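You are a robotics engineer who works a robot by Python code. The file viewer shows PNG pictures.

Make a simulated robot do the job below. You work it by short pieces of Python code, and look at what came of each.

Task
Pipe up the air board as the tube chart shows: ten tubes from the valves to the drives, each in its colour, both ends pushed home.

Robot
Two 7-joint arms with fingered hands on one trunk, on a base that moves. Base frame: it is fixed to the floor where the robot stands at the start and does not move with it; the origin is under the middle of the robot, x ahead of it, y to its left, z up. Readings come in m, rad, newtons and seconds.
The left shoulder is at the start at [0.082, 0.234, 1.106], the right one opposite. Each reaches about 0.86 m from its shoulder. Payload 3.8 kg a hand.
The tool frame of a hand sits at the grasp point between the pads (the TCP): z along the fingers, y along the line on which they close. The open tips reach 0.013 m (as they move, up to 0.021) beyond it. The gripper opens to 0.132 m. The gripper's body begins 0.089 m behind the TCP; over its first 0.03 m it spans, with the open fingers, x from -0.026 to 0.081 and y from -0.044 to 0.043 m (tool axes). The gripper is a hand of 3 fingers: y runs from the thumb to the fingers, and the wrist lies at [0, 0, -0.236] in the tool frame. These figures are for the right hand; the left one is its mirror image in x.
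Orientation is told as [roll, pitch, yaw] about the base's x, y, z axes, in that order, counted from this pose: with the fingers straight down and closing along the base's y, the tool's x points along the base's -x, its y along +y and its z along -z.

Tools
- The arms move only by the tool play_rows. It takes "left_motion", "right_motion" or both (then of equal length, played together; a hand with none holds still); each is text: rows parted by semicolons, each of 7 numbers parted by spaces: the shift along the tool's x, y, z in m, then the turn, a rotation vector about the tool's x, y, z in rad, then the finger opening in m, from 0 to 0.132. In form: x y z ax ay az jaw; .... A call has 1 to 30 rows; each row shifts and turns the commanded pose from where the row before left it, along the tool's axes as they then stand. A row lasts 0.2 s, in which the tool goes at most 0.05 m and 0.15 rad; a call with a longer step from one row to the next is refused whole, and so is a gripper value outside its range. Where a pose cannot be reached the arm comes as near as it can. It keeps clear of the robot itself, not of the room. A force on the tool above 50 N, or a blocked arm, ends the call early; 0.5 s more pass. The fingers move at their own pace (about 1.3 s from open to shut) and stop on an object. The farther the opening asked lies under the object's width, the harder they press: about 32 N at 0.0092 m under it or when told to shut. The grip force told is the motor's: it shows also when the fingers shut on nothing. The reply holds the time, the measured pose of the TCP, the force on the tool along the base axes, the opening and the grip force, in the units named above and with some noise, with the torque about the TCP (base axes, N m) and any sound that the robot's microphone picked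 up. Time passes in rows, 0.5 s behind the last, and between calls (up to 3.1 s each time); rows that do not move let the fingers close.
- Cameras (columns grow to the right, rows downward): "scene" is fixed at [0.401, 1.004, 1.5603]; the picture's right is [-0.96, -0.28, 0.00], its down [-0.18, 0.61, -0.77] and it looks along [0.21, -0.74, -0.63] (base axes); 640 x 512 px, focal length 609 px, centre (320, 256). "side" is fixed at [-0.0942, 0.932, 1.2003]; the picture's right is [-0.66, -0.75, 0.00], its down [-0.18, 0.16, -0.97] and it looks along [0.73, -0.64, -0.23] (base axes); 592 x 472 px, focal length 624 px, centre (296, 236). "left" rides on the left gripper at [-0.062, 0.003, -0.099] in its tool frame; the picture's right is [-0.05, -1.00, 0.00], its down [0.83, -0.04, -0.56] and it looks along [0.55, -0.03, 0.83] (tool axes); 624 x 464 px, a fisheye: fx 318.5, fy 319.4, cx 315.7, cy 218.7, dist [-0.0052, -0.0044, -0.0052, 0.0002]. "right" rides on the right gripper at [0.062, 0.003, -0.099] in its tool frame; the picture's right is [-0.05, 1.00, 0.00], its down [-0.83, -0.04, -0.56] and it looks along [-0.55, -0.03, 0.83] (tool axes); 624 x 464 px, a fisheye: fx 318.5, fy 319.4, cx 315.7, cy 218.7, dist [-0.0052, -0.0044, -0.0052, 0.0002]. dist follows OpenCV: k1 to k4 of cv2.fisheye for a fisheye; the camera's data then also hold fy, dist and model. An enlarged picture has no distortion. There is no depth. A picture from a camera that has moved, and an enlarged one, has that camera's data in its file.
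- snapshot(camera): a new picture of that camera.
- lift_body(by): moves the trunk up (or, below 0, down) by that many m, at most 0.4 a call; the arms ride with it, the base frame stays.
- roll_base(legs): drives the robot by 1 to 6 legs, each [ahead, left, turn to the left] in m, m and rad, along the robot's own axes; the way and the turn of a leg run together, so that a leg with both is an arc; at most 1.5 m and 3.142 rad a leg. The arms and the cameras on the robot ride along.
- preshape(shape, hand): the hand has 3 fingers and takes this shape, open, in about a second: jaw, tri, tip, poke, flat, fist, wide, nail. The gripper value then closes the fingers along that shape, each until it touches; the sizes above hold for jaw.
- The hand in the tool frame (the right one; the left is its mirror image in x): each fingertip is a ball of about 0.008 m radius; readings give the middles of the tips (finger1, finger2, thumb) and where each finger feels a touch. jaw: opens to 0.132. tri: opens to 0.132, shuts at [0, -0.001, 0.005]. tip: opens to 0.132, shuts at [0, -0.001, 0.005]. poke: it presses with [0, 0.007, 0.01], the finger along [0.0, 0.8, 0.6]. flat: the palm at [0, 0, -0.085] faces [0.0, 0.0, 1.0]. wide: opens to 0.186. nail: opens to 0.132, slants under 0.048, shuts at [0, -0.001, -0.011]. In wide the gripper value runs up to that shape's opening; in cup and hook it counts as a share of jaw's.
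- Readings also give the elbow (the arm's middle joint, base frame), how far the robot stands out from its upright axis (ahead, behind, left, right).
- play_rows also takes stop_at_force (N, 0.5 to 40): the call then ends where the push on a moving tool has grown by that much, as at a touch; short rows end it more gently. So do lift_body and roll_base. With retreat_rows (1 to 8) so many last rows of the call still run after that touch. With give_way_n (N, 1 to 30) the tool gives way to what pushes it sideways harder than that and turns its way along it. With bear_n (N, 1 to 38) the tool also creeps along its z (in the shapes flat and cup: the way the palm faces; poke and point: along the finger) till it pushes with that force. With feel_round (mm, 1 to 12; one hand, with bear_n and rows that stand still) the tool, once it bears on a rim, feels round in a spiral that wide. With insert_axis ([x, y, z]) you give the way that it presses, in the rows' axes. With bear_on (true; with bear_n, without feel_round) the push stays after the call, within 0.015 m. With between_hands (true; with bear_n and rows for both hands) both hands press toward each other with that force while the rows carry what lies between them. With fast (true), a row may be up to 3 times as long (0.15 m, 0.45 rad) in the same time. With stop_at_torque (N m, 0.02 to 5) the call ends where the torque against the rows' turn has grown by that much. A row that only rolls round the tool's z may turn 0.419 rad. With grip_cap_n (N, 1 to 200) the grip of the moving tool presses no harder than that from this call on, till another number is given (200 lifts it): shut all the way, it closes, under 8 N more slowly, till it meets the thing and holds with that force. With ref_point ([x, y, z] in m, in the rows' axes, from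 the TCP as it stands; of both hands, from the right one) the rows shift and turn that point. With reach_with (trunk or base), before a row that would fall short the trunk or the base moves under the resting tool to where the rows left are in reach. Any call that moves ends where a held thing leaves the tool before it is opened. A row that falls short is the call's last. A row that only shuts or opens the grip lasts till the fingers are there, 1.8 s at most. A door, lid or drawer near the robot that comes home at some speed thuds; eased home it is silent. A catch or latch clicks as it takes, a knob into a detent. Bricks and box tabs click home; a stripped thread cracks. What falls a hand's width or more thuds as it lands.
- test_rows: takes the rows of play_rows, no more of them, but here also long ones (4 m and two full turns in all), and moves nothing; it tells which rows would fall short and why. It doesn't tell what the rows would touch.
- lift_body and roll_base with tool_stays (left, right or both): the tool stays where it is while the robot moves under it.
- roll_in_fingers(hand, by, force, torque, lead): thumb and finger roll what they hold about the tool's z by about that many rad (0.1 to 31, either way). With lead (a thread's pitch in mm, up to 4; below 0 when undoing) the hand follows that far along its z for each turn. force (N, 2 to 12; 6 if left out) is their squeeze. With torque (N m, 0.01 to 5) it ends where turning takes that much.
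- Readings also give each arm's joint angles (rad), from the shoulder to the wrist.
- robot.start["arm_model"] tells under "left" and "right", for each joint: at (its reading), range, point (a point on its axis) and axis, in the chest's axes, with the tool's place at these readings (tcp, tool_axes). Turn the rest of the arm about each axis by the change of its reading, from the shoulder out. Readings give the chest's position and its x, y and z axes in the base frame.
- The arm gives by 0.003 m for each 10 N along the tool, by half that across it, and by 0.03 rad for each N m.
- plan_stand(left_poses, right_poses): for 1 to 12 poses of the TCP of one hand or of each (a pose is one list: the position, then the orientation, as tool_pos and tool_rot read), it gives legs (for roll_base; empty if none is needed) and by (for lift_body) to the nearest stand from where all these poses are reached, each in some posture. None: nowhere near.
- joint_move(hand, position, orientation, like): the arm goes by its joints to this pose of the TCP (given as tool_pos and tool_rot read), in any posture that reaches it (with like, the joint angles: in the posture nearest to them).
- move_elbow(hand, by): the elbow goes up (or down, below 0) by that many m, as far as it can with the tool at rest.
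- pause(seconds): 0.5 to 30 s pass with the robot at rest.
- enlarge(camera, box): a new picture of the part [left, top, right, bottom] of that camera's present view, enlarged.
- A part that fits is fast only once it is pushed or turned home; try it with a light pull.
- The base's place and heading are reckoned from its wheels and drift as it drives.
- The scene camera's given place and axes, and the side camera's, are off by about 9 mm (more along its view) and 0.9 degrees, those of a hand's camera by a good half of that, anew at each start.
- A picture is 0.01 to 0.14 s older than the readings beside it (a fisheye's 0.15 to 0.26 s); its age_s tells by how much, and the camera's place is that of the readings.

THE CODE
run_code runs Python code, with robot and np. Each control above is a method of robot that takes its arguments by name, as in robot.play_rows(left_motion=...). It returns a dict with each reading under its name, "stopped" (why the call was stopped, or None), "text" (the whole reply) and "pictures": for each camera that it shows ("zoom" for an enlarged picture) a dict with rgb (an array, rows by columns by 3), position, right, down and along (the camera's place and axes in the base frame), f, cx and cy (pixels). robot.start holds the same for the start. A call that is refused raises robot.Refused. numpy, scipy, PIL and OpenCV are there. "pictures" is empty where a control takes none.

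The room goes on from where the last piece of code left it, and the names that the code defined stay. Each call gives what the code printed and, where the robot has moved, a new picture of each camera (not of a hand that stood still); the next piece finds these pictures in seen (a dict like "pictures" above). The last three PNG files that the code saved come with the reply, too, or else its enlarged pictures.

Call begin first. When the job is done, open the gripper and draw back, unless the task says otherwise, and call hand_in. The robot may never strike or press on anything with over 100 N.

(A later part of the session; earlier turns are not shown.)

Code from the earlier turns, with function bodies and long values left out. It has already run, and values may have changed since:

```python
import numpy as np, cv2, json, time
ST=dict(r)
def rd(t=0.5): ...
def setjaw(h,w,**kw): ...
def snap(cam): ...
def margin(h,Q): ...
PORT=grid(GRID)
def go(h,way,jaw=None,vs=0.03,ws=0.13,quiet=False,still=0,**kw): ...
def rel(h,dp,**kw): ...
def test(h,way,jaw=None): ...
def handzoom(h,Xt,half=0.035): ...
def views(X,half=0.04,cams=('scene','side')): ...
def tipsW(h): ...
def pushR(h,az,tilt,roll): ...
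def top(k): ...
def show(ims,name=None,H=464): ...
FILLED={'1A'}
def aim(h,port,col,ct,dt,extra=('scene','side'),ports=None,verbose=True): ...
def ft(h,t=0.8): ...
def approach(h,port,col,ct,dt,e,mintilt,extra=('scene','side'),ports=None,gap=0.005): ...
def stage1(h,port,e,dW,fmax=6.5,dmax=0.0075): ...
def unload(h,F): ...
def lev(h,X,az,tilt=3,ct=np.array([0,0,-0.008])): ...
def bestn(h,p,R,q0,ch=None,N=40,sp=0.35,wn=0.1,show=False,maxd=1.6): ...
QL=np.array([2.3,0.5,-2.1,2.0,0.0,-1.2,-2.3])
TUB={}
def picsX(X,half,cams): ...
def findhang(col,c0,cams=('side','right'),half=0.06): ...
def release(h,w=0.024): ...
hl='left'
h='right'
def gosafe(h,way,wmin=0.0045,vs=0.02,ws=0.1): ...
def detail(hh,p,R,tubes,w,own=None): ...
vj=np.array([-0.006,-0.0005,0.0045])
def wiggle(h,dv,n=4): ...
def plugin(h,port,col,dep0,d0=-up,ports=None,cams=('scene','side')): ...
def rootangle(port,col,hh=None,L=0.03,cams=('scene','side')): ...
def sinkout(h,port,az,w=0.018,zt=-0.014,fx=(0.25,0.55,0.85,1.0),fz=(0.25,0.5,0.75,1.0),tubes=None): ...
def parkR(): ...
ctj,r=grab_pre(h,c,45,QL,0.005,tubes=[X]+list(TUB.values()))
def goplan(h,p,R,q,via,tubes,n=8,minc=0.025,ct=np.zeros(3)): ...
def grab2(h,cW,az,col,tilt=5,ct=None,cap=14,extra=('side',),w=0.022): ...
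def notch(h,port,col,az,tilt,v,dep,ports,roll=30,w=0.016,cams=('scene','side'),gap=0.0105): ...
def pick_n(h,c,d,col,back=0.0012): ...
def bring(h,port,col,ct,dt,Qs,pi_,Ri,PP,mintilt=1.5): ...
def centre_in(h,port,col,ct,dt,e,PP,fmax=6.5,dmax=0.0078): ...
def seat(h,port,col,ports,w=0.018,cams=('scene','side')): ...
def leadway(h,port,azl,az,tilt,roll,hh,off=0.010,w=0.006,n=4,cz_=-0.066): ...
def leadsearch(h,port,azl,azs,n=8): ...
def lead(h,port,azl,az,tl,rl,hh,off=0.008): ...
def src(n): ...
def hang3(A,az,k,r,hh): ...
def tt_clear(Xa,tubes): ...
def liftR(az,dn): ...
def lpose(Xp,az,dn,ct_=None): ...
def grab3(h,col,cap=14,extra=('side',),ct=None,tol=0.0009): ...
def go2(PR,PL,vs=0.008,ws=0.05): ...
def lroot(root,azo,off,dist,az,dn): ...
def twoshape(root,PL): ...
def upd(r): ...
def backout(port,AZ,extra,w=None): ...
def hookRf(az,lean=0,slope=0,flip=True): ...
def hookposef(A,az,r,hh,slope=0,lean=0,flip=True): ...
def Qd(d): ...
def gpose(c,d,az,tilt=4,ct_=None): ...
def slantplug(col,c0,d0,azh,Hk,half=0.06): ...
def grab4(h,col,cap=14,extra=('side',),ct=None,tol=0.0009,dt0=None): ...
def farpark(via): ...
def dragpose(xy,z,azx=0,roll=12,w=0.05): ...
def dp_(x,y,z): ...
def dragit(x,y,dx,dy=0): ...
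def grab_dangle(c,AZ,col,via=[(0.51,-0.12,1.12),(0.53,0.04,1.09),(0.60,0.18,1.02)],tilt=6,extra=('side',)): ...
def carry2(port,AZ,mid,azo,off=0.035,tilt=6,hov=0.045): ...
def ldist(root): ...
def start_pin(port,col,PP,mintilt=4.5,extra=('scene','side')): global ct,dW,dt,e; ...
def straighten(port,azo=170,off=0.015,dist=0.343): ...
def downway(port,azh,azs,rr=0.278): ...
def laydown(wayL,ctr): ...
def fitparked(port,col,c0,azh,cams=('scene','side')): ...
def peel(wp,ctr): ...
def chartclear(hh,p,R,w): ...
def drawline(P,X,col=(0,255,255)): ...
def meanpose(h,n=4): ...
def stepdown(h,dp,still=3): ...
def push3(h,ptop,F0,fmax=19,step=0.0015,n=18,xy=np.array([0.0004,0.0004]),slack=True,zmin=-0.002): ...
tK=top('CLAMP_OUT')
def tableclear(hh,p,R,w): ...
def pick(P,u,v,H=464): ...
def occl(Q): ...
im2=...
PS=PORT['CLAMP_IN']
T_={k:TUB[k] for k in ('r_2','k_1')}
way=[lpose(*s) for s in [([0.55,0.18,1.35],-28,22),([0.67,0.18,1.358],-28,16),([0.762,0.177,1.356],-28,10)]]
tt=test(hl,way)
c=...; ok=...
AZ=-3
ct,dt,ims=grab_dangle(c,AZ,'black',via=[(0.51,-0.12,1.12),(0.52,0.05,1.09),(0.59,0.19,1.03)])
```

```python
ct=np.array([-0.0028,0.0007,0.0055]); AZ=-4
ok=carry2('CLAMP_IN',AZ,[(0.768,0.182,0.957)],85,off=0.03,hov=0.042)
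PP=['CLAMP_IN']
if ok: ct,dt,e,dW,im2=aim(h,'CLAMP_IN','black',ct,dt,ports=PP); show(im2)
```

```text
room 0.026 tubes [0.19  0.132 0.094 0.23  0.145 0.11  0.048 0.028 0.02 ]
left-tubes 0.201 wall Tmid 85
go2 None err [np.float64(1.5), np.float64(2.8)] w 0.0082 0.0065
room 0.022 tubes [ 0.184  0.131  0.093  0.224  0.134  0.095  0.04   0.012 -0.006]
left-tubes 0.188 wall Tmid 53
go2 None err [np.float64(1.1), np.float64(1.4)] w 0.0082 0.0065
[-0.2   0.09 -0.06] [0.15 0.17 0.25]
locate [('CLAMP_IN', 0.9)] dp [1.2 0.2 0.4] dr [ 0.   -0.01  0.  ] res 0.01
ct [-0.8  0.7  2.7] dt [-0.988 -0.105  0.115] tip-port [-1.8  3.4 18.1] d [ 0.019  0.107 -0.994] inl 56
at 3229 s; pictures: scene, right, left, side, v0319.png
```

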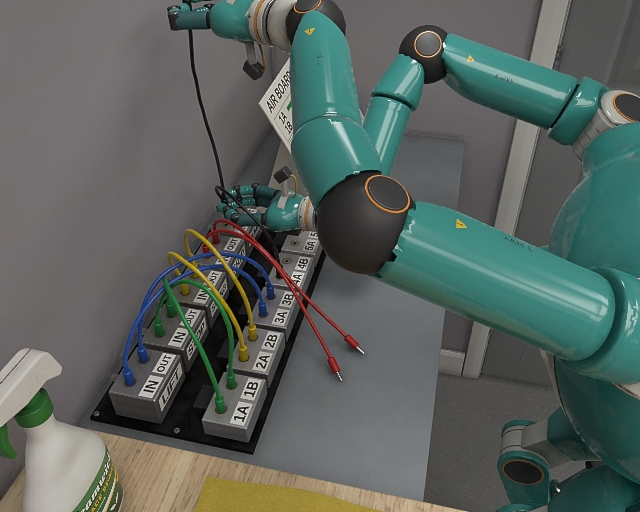

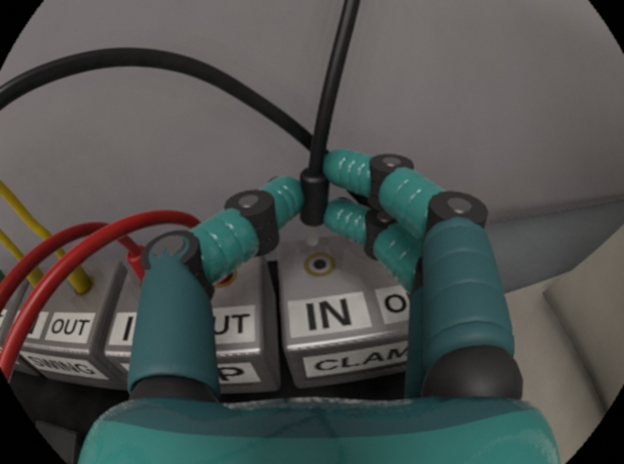

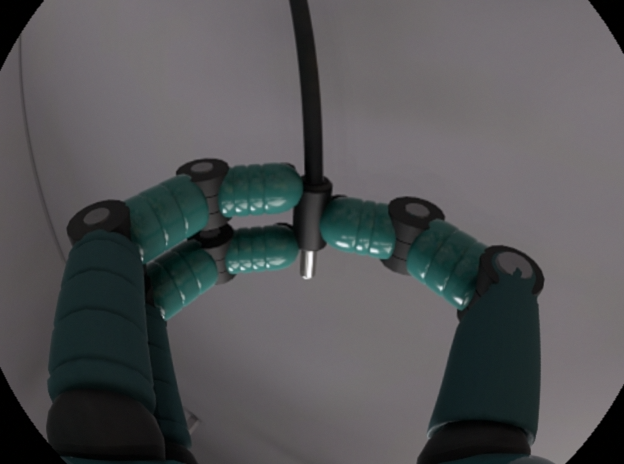

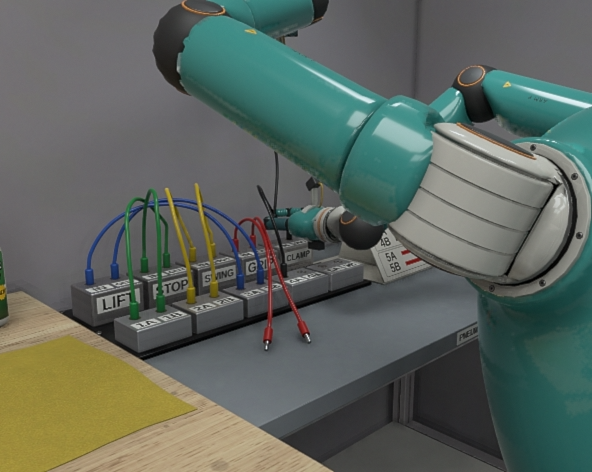

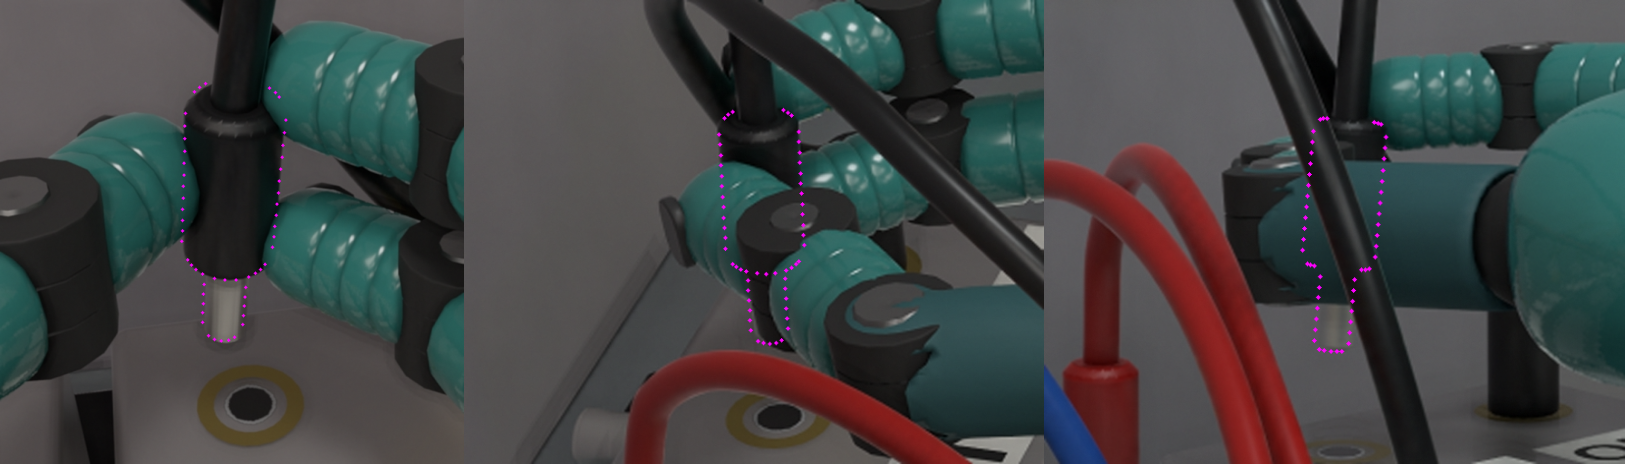

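```python
rel(hl,[0,0,-0.008],vs=0.005,quiet=True)
ct,dt,e,dW,ims,jump=approach(h,'CLAMP_IN','black',ct,dt,e,5.0,ports=PP); show(ims)
```

```text
locate [('CLAMP_IN', 0.84)] dp [0.2 0.4 0. ] dr [ 0. -0.  0.] res 0.0
ct [-1.4  0.8  3.1] dt [-0.988 -0.103  0.112] tip-port [-0.4 -0.5  5. ] d [-0.004 -0.001 -1.   ] inl 59
in-hand tip change 0.6 mm
at 3232 s; pictures: scene, right, left, side, v0320.png
```

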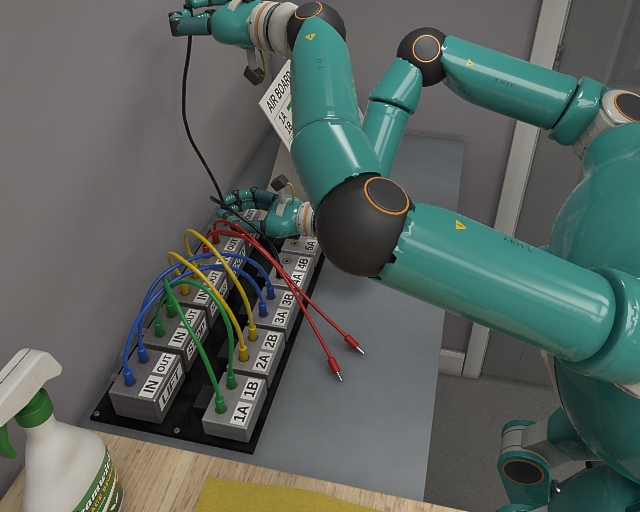

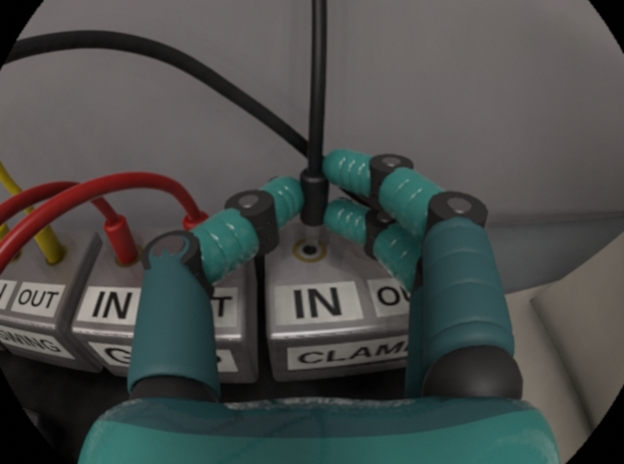

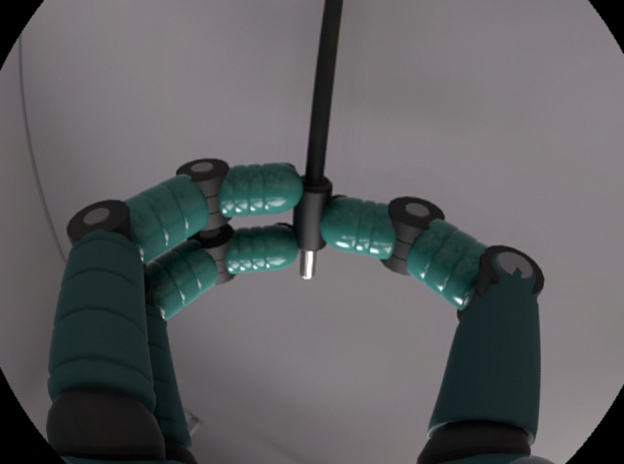

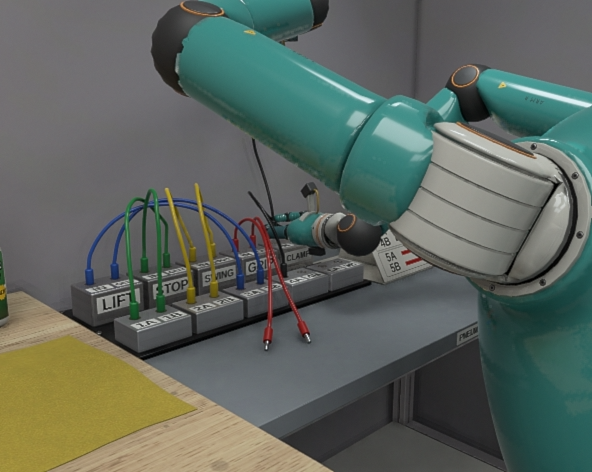

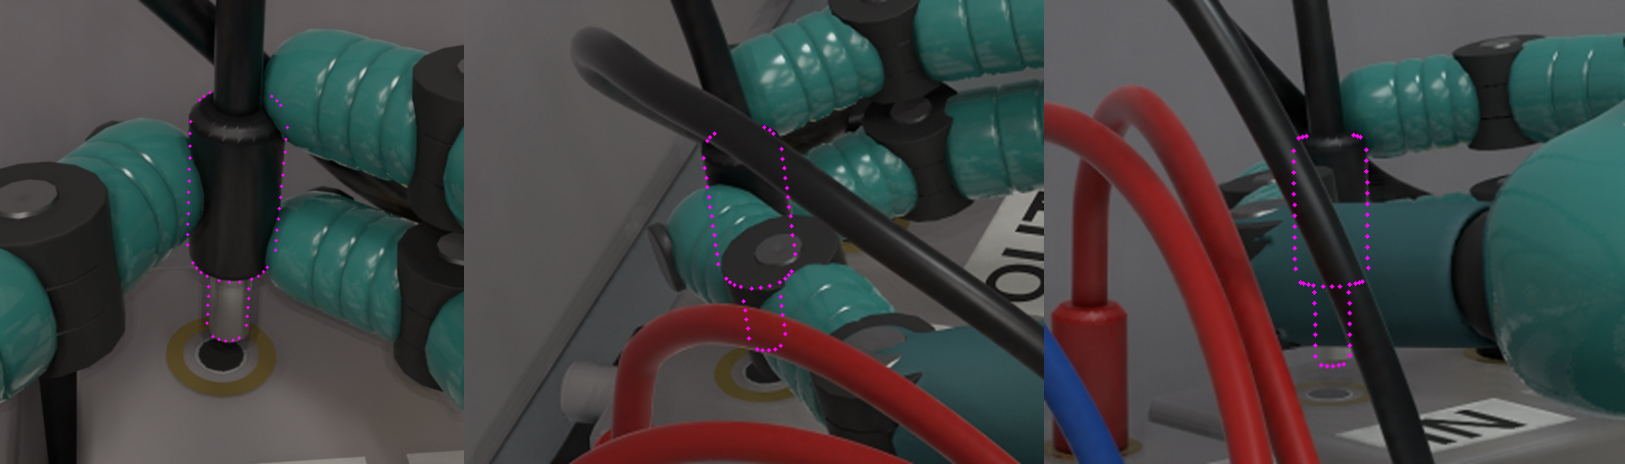

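```python
rel(hl,[0,0,-0.008],vs=0.005,quiet=True)
dep,F=stage1(h,'CLAMP_IN',e+[0,-0.0003,0],dW,fmax=6.5,dmax=0.008)
ct,dt,e,dW,ims=aim(h,'CLAMP_IN','black',ct,dt,ports=PP); show(ims); print(ft(hl)[0],'dist',ldist(PORT['CLAMP_IN']+[0,0,0.038+e[2]]))
```

```text
0.2/0.2 F[0.2, 0.4, -0.0] T0.06 w8.2
1.4/1.4 F[0.4, 0.1, -0.3] T0.06 w8.2
2.6/2.2 F[-0.3, -0.1, 0.6] T0.03 w8.2
3.8/3.6 F[0.2, 0.1, 0.3] T0.06 w8.2
5.0/4.2 F[0.2, -0.5, 1.3] T0.04 w8.2
6.2/4.5 F[0.4, -0.2, 3.0] T0.01 w8.2
7.4/5.7 F[0.2, -0.5, 2.9] T0.05 w8.2
8.6/6.9 F[0.2, 0.4, 2.9] T0.06 w8.2
9.8/8.5 F[0.2, -0.3, 2.2] T0.05 w8.2
no rings
ct [-2.4  0.6  5.3] dt [-0.988 -0.095  0.125] tip-port [ 1.5 -0.6 -9.7] d [ 0.012 -0.01  -1.   ] inl 64
[ 0.01 -0.04  0.28] dist 0.3406718513306225
at 3243 s; pictures: scene, right, left, side, v0321.png
```

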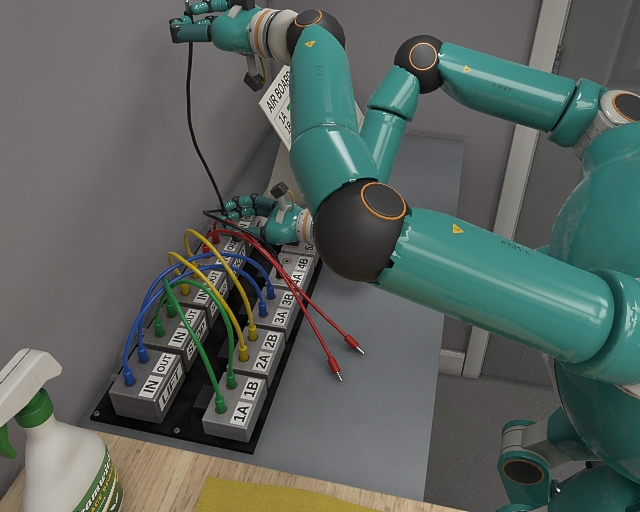

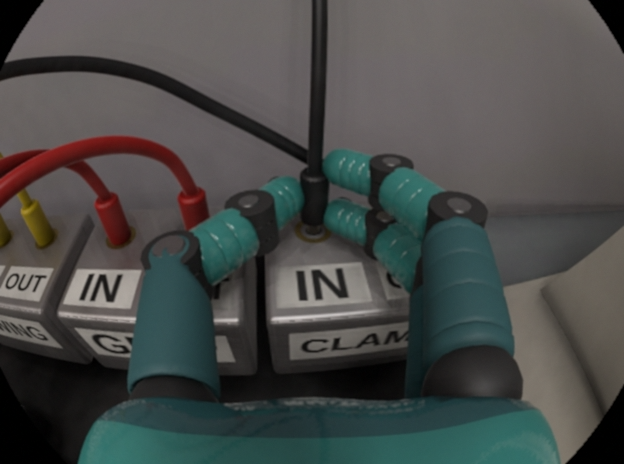

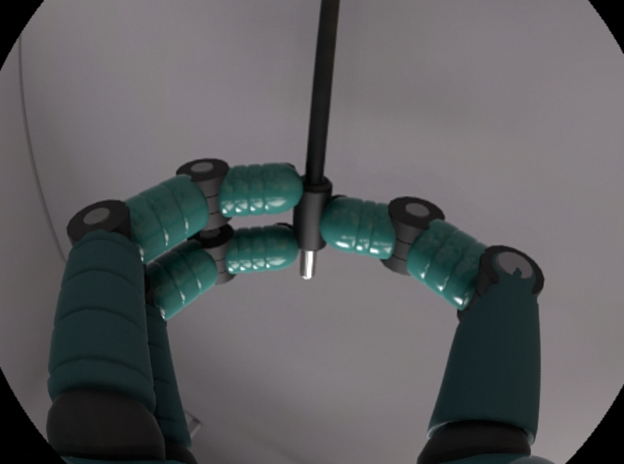

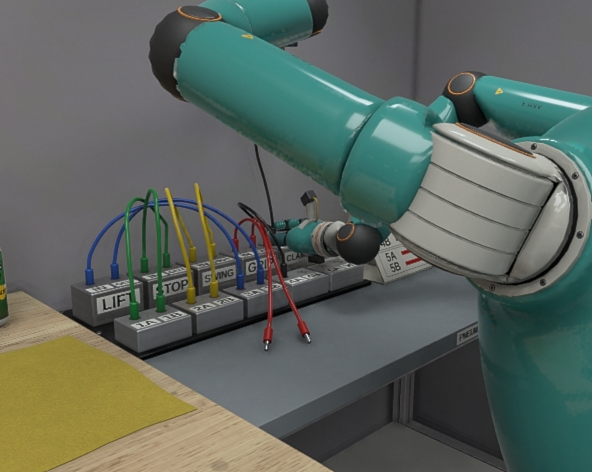

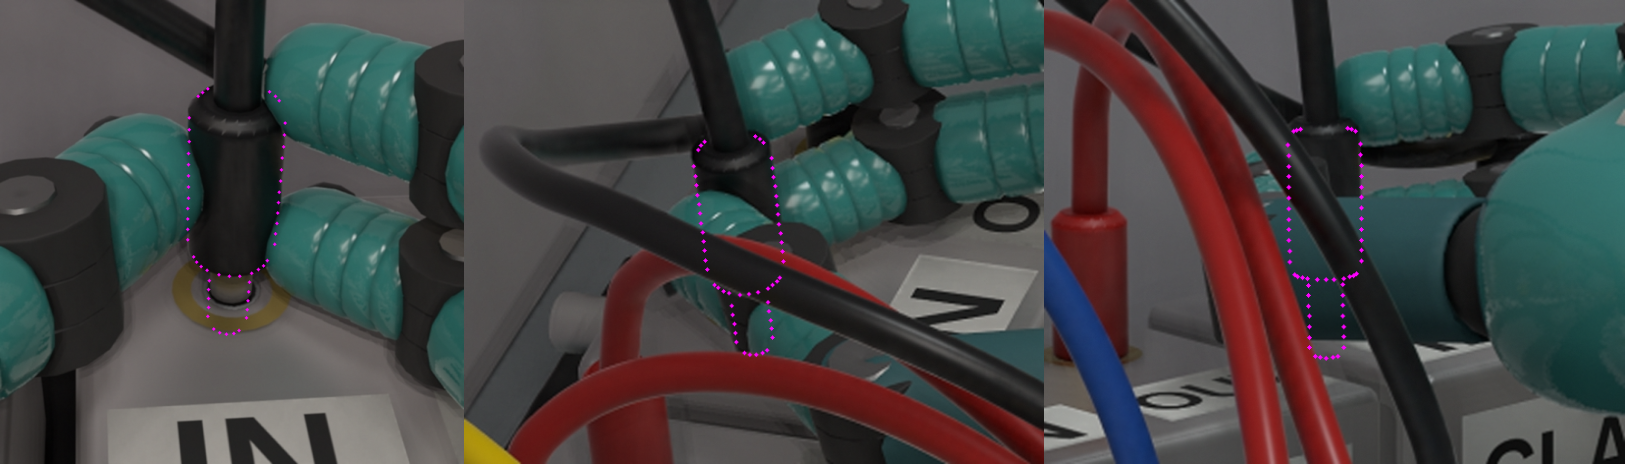

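```python
unload(h,F); PN=['CLAMP_IN']
ptop,ims=notch(h,'CLAMP_IN','black',AZ,12,vj,0.0088,[],gap=0.0095); print(ptop); show(ims)
Xv=np.array([PORT['CLAMP_IN']+[0,0,z] for z in np.arange(0,0.09,0.01)]); rd(); print(ft(hl)[0],ft(h)[0])
pics=picsX(top('CLAMP_IN')+[0,0,0.02],0.04,('scene','side','right')); print(np.round(tipsW(h),4))
show([drawline(P,np.vstack([Xv,tipsW(h)])) for P in pics],H=500)
```

```text
no rings
F [ 0.03 -0.16  0.27]
no rings
CLAMP_IN depth 8.8 lean [ 4.1 -2.1] inl 42
notch error [-3.2  2.   0.4]
[0.8024 0.1802 0.941 ]
[ 0.1  -0.04  0.15] [-0.29 -0.22  0.02]
[[0.8064 0.1767 0.9742]
 [0.8015 0.1642 0.9542]
 [0.8011 0.1996 0.9485]]
at 3252 s; pictures: scene, right, side, v0322.png, v0323.png
```

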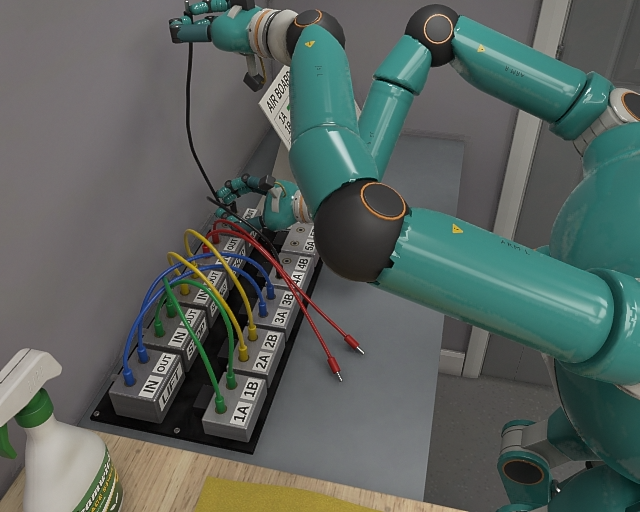

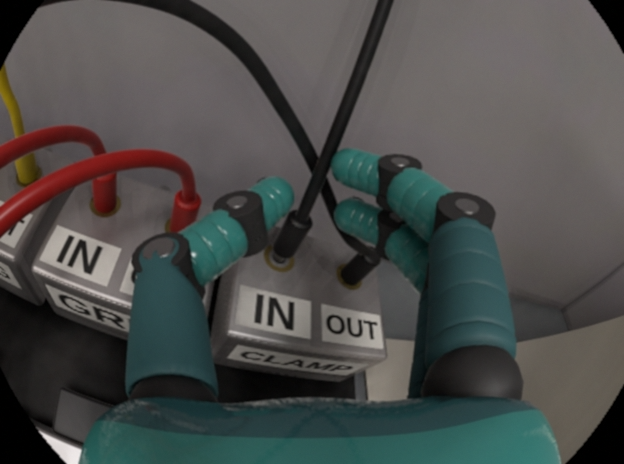

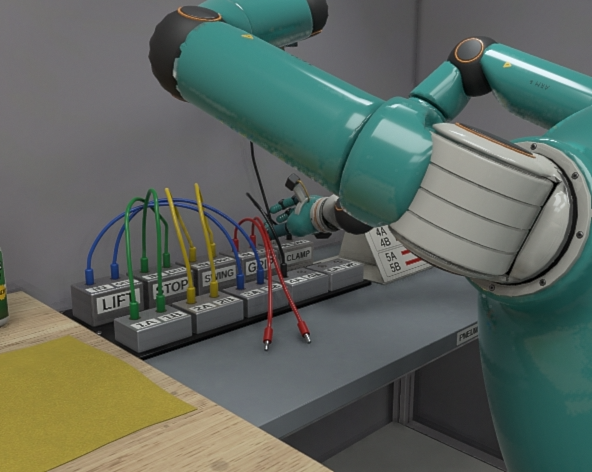

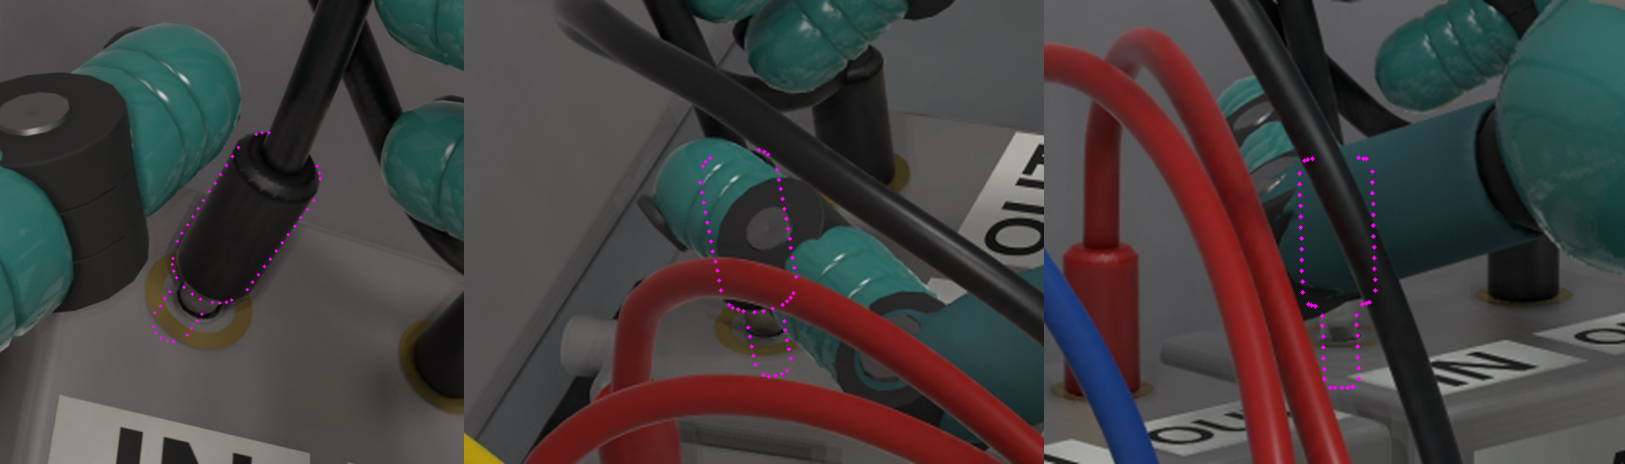

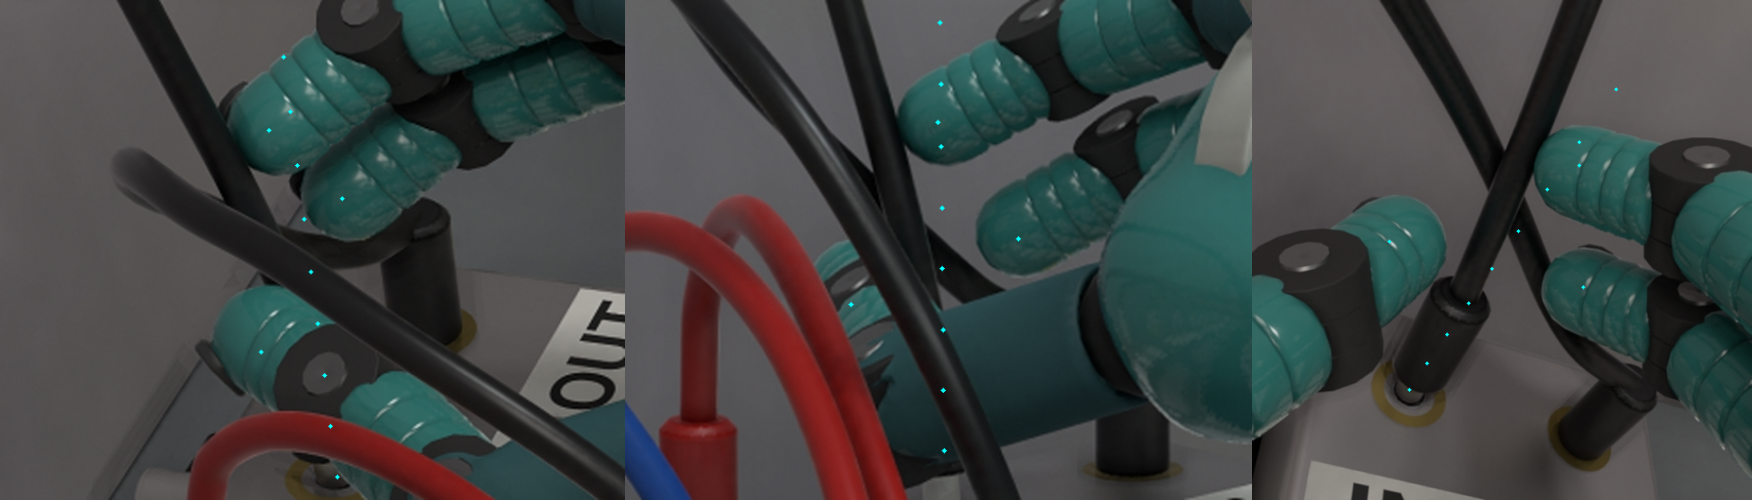

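```python
setjaw(h,0.028,grip_cap_n=200); root=PORT['CLAMP_IN']+[0,0,0.0292]
PL=lroot(root,105,0.022,0.342,-22,7); go(hl,PL,vs=0.002,quiet=True)
for i in range(4):
    F,T=ft(hl,0.8); print('%.4f'%ldist(root),F,ST['left_grip_width'])
    if F[2]<-0.35: break
    rel(hl,[0,0,0.001],vs=0.002,quiet=True)
rd(1.0); pics=picsX(top('CLAMP_IN')+[0,0,0.02],0.04,('scene','side','right')); print(np.round(tipsW(h),4))
show([drawline(P,np.vstack([Xv,tipsW(h)])) for P in pics],H=500)
```

```text
0.3420 [-0.31 -0.02  0.2 ] 0.0065
0.3430 [-0.02  0.03 -0.03] 0.0065
0.3440 [ 0.29  0.14 -0.06] 0.0065
0.3450 [-0.29  0.02  0.22] 0.0065
[[0.8064 0.1707 0.9772]
 [0.802  0.1597 0.9571]
 [0.8013 0.2038 0.9455]]
at 3260 s; pictures: scene, right, left, side, v0324.png
```

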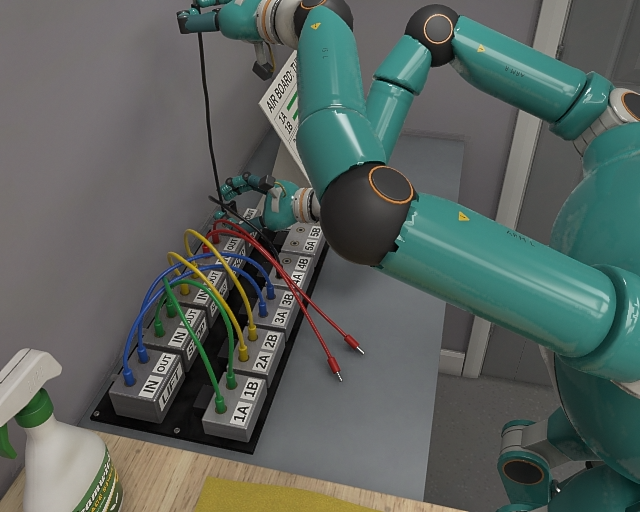

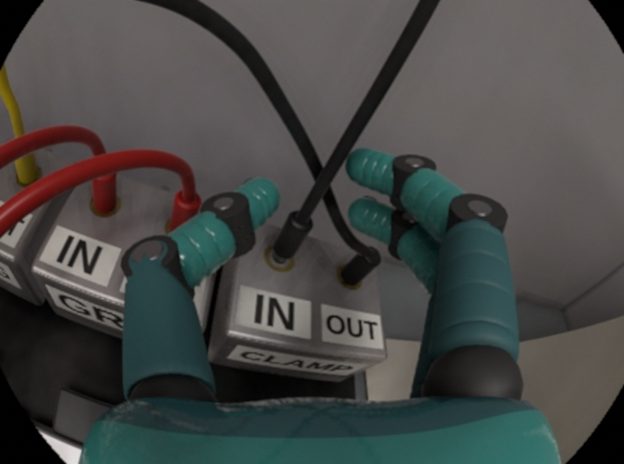

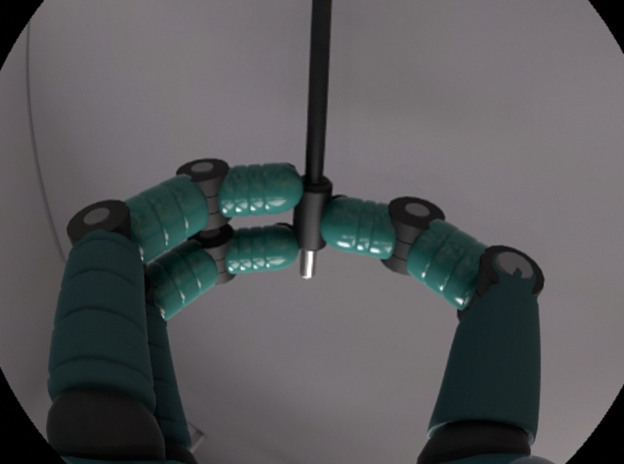

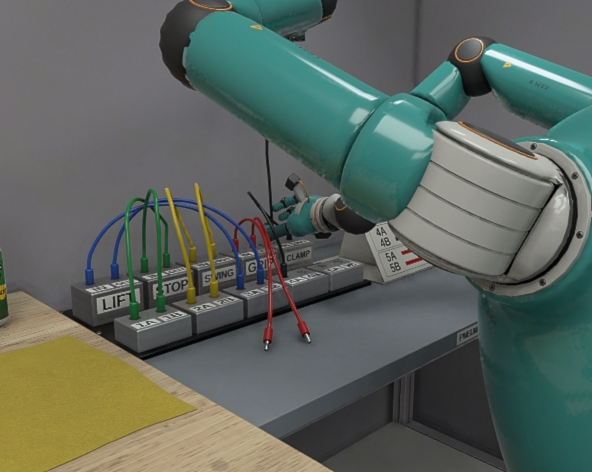

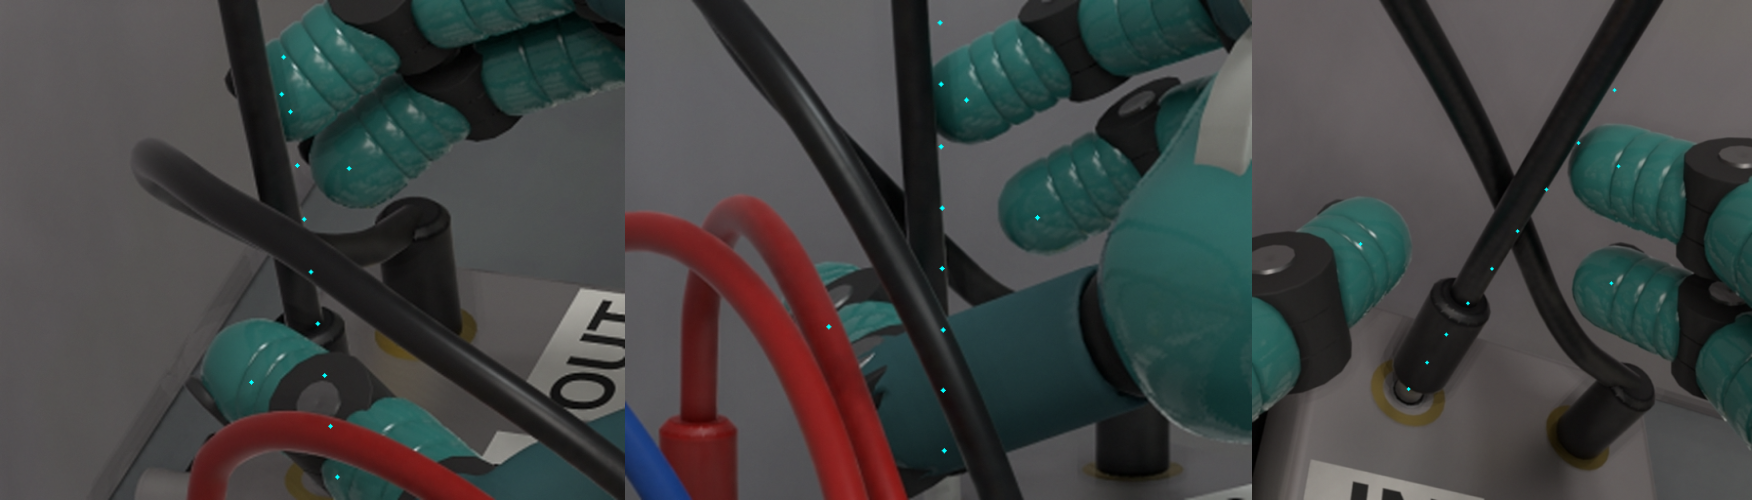

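```python
ptop=np.array([0.8020,0.1815,0.941])
rel(hl,[-0.007,0,-0.0005],vs=0.002,quiet=True); setjaw(h,0.018,grip_cap_n=200)
p,R=meanpose(h,3); e_=p+R@vj-ptop-[0.0003,0,0.0078]; print('err',np.round(e_*1e3,1)); rel(h,-e_,quiet=True,vs=0.002); F0,T0=ft(h)
rel(hl,[0,0,-0.002],vs=0.003,quiet=True)
setjaw(h,0.0,grip_cap_n=14); p,R=meanpose(h,3); print('notch-ptop',np.round((p+R@vj-ptop)*1e3,1),ST[h+'_grip_width'],ft(h)[0],ft(hl)[0]); print(np.round(tipsW(h),4))
show([handzoom(h,vj,0.03)['rgb']]+[P['rgb'] for P in views(top('CLAMP_IN')+[0,0,0.01],0.03)])
```

```text
err [-1.1  0.6  2.4]
notch-ptop [ 1.  -0.   6.6] 0.0 [-1.03 -0.39 -0.21] [-0.06  0.   -0.87]
[[0.809  0.1825 0.9661]
 [0.8035 0.1717 0.9457]
 [0.804  0.1948 0.9466]]
at 3270 s; pictures: scene, right, left, side, v0325.png
```

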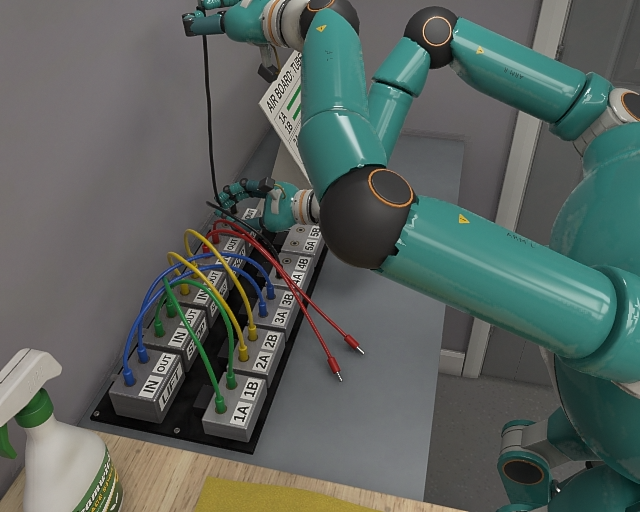

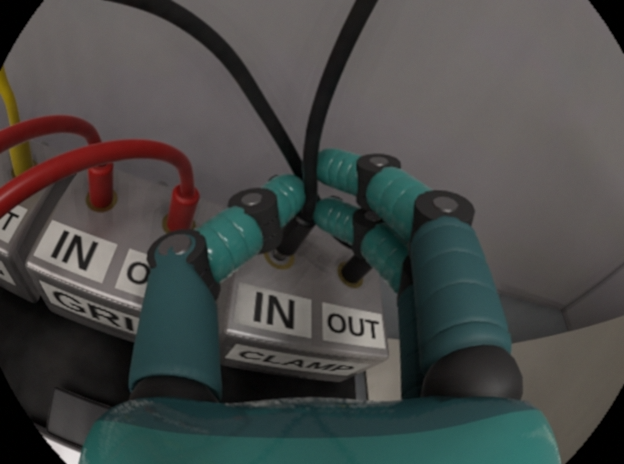

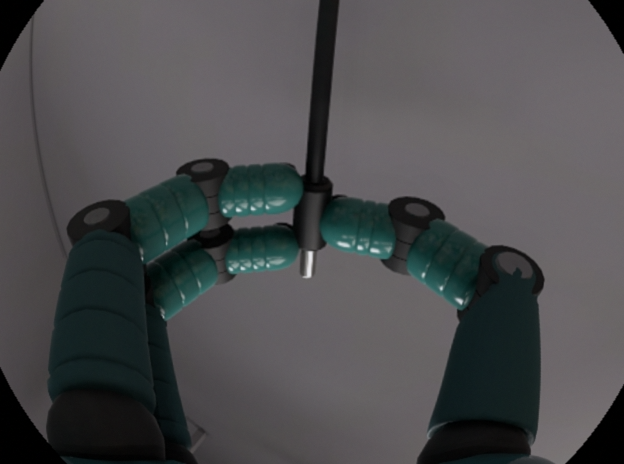

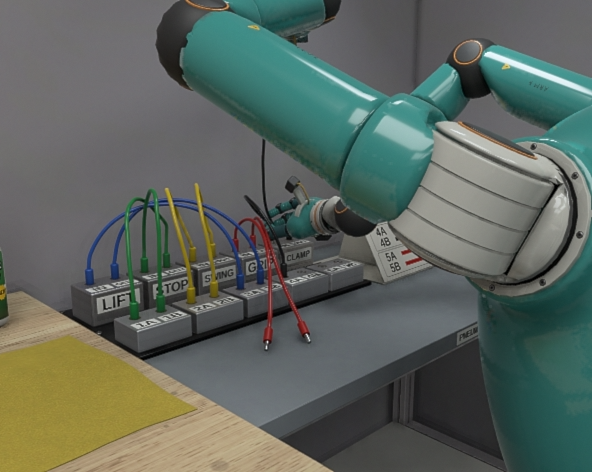

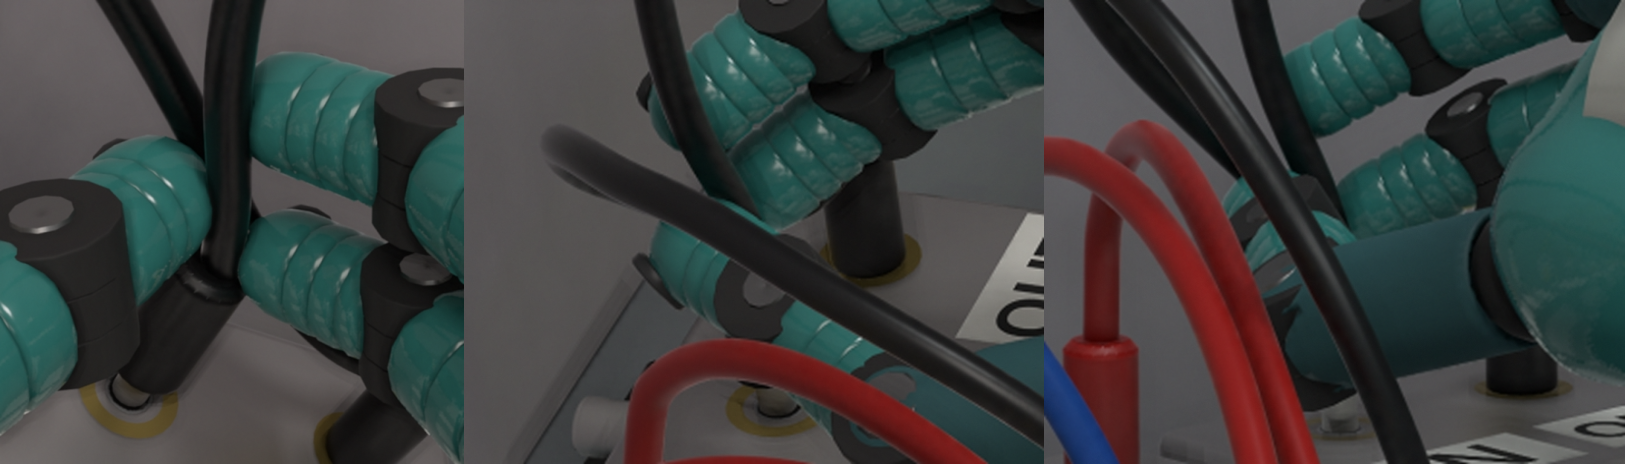

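```python
rel(hl,[0,0,-0.011],vs=0.004,quiet=True)
sn=push3(h,ptop,F0,xy=np.array([0.0003,0.0]),zmin=-0.005); print(sn,ft(h)[0]); print(np.round(tipsW(h),4))
if sn:
    release(h,0.022); FILLED.add('CLAMP_IN'); rel(h,[0,0,0.006],quiet=True); c,d,pt_,pt,Rt,ims=plugin(h,'CLAMP_IN','black',0.0143,ports=['4B']); show(ims)
else: show([handzoom(h,vj,0.03)['rgb']]+[P['rgb'] for P in views(top('CLAMP_IN')+[0,0,0.01],0.03)])
```

```text
[ 0.4 -0.7  4.8] [-1.1  0.4  1.2] w0.0 L0.0 
[ 0.2 -0.4  5.9] [-0.3  0.4  3.2] w0.0 L-0.4 
[ 0.3 -0.4  5.4] [-0.7  0.7  5. ] w0.0 L-0.1 
[1.7 0.6 3.9] [-0.6  0.7  6.3] w0.0 L-0.3 
[1.8 0.5 3.6] [-0.9  0.4  6.8] w0.0 L0.1 
[-0.2 -2.1  1.9] [-0.4  0.9  7.6] w0.0 L-0.3 
[-0.4  1.4  1.9] [-0.3  0.   9.8] w0.0 L-0.3 
[-0.4  0.9  0.9] [-1.   0.8 10.9] w0.0 L-0.3 
[-0.2 -1.   1.2] [-1.2  0.4 12.8] w0.0 L-0.5 
SOUND ['heard: snap']
[ 0.7  0.6 -1.5] [-1.5  0.7 12.1] w0.0 L-0.8 ['heard: snap']
lat [-0.4  0.1]
True [-0.67  0.55 10.11]
[[0.8069 0.1853 0.9587]
 [0.8035 0.1707 0.9388]
 [0.8031 0.1933 0.9408]]
right at [0.7989 0.1855 0.9449] cmd-meas [ 0.9 -1.2 -8.1] 0.7deg F [-0.8, 0.9, 12.3] w 0.0 g 14.0 q [ 2.37  0.58 -2.34  1.75  0.36 -1.25 -2.74]
home push [-1.27 -0.01 11.18]
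no rings
CLAMP_IN depth 12.9 lean [ 1.1 -1.3] inl 52
at 3287 s; pictures: scene, right, left, side, v0326.png
```

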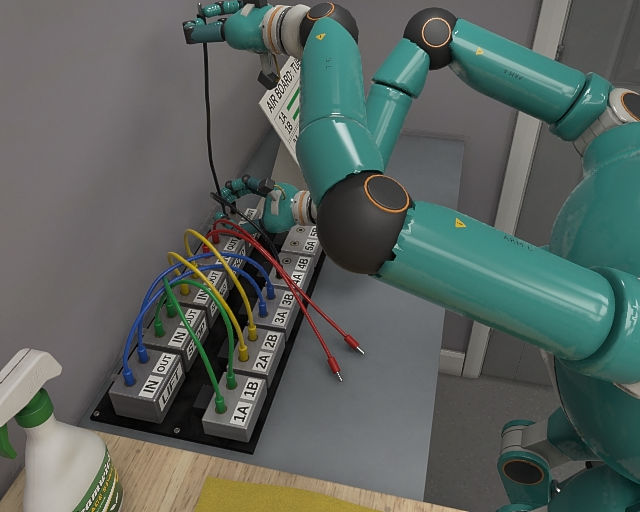

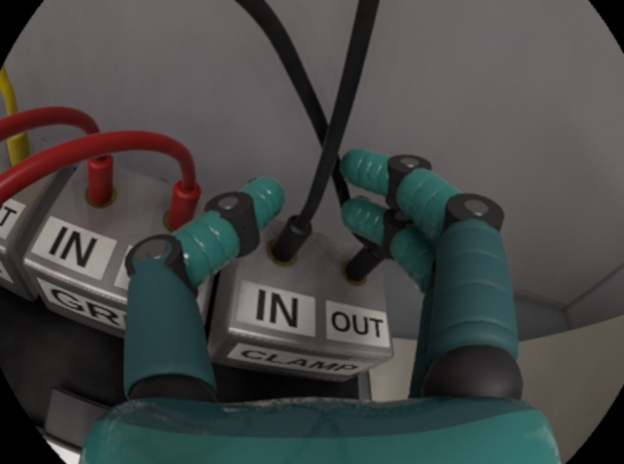

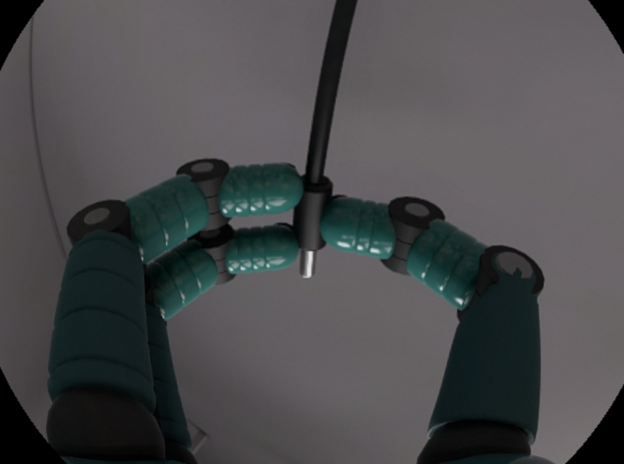

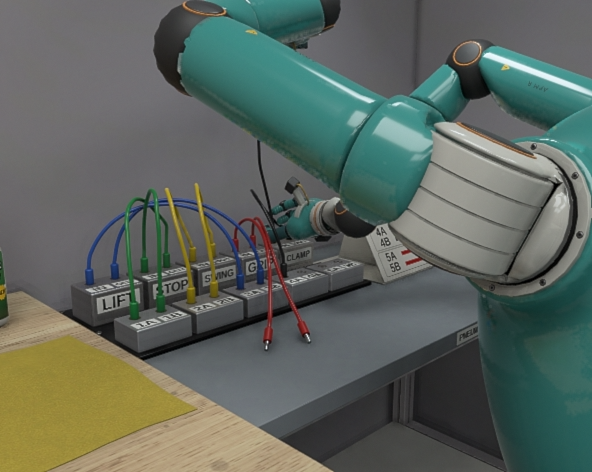

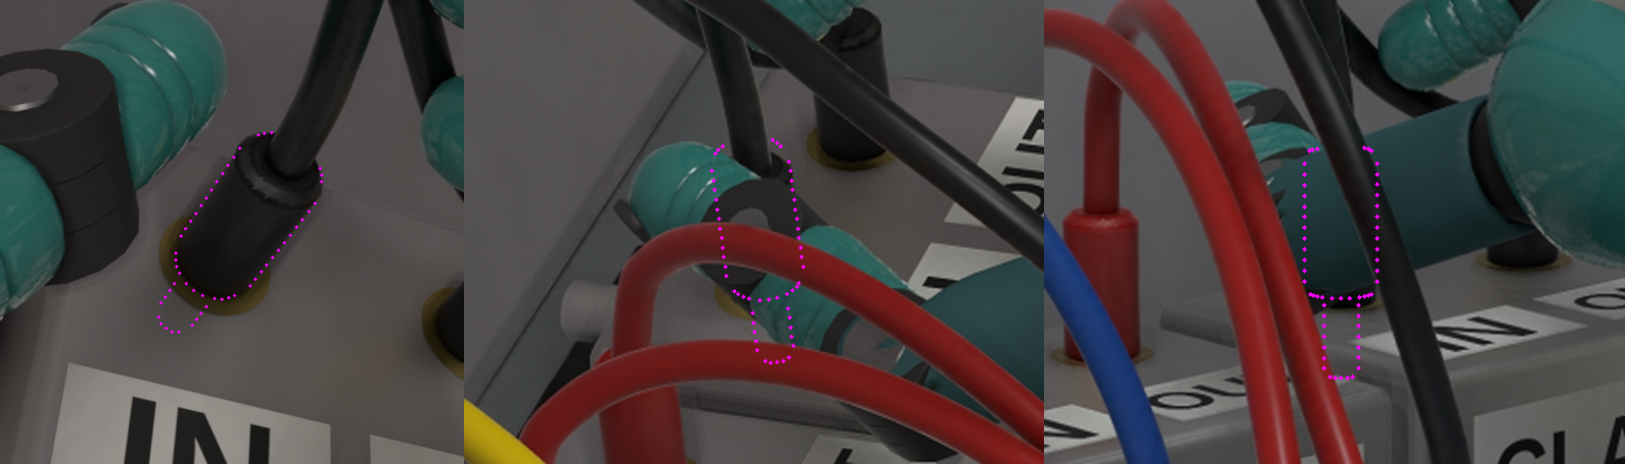

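```python
ok=backout('CLAMP_IN',AZ,[([0.72,0.185,0.985],0,10),([0.63,0.19,1.03],12,20)]); print(ok)
root=top('CLAMP_IN'); PL=lroot(root,-70,0.015,0.340,-22,3); go(hl,PL,vs=0.004,quiet=True)
for i in range(7):
    rel(hl,[0,0,0.0015],vs=0.002,quiet=True); F,T=ft(hl,0.6); print('%.4f'%ldist(root),F,ST['left_grip_width'])
    if F[2]<-1.0: break
show([P['rgb'] for P in picsX(root+[0,-0.01,0.01],0.045,('scene','side','right'))]+[snap(h)['rgb']])
```

```text
room 0.013 tubes [ 0.183  0.131  0.092  0.222  0.131  0.092  0.044  0.008 -0.01 ]
room 0.014 tubes [ 0.182  0.13   0.091  0.222  0.131  0.093  0.043  0.011 -0.004]
room 0.014 tubes [0.183 0.13  0.091 0.223 0.134 0.096 0.043 0.015 0.004]
room 0.018 tubes [0.187 0.128 0.091 0.226 0.141 0.104 0.047 0.027 0.024]
room 0.033 tubes [0.206 0.13  0.094 0.244 0.168 0.135 0.06  0.045 0.038]
[-0.21  0.04 -0.19] [0.05 0.04 0.  ] [0.24 0.18 0.16] [-0.06 -0.16 -0.12] [-0.07 -0.13  0.01] True
0.3415 [ 0.34 -0.07  0.59] 0.0065
0.3430 [-0.37  0.21  0.39] 0.0065
0.3445 [0.18 0.03 0.03] 0.0065
0.3460 [-0.25  0.22 -1.08] 0.0065
at 3305 s; pictures: scene, right, left, side, v0327.png
```

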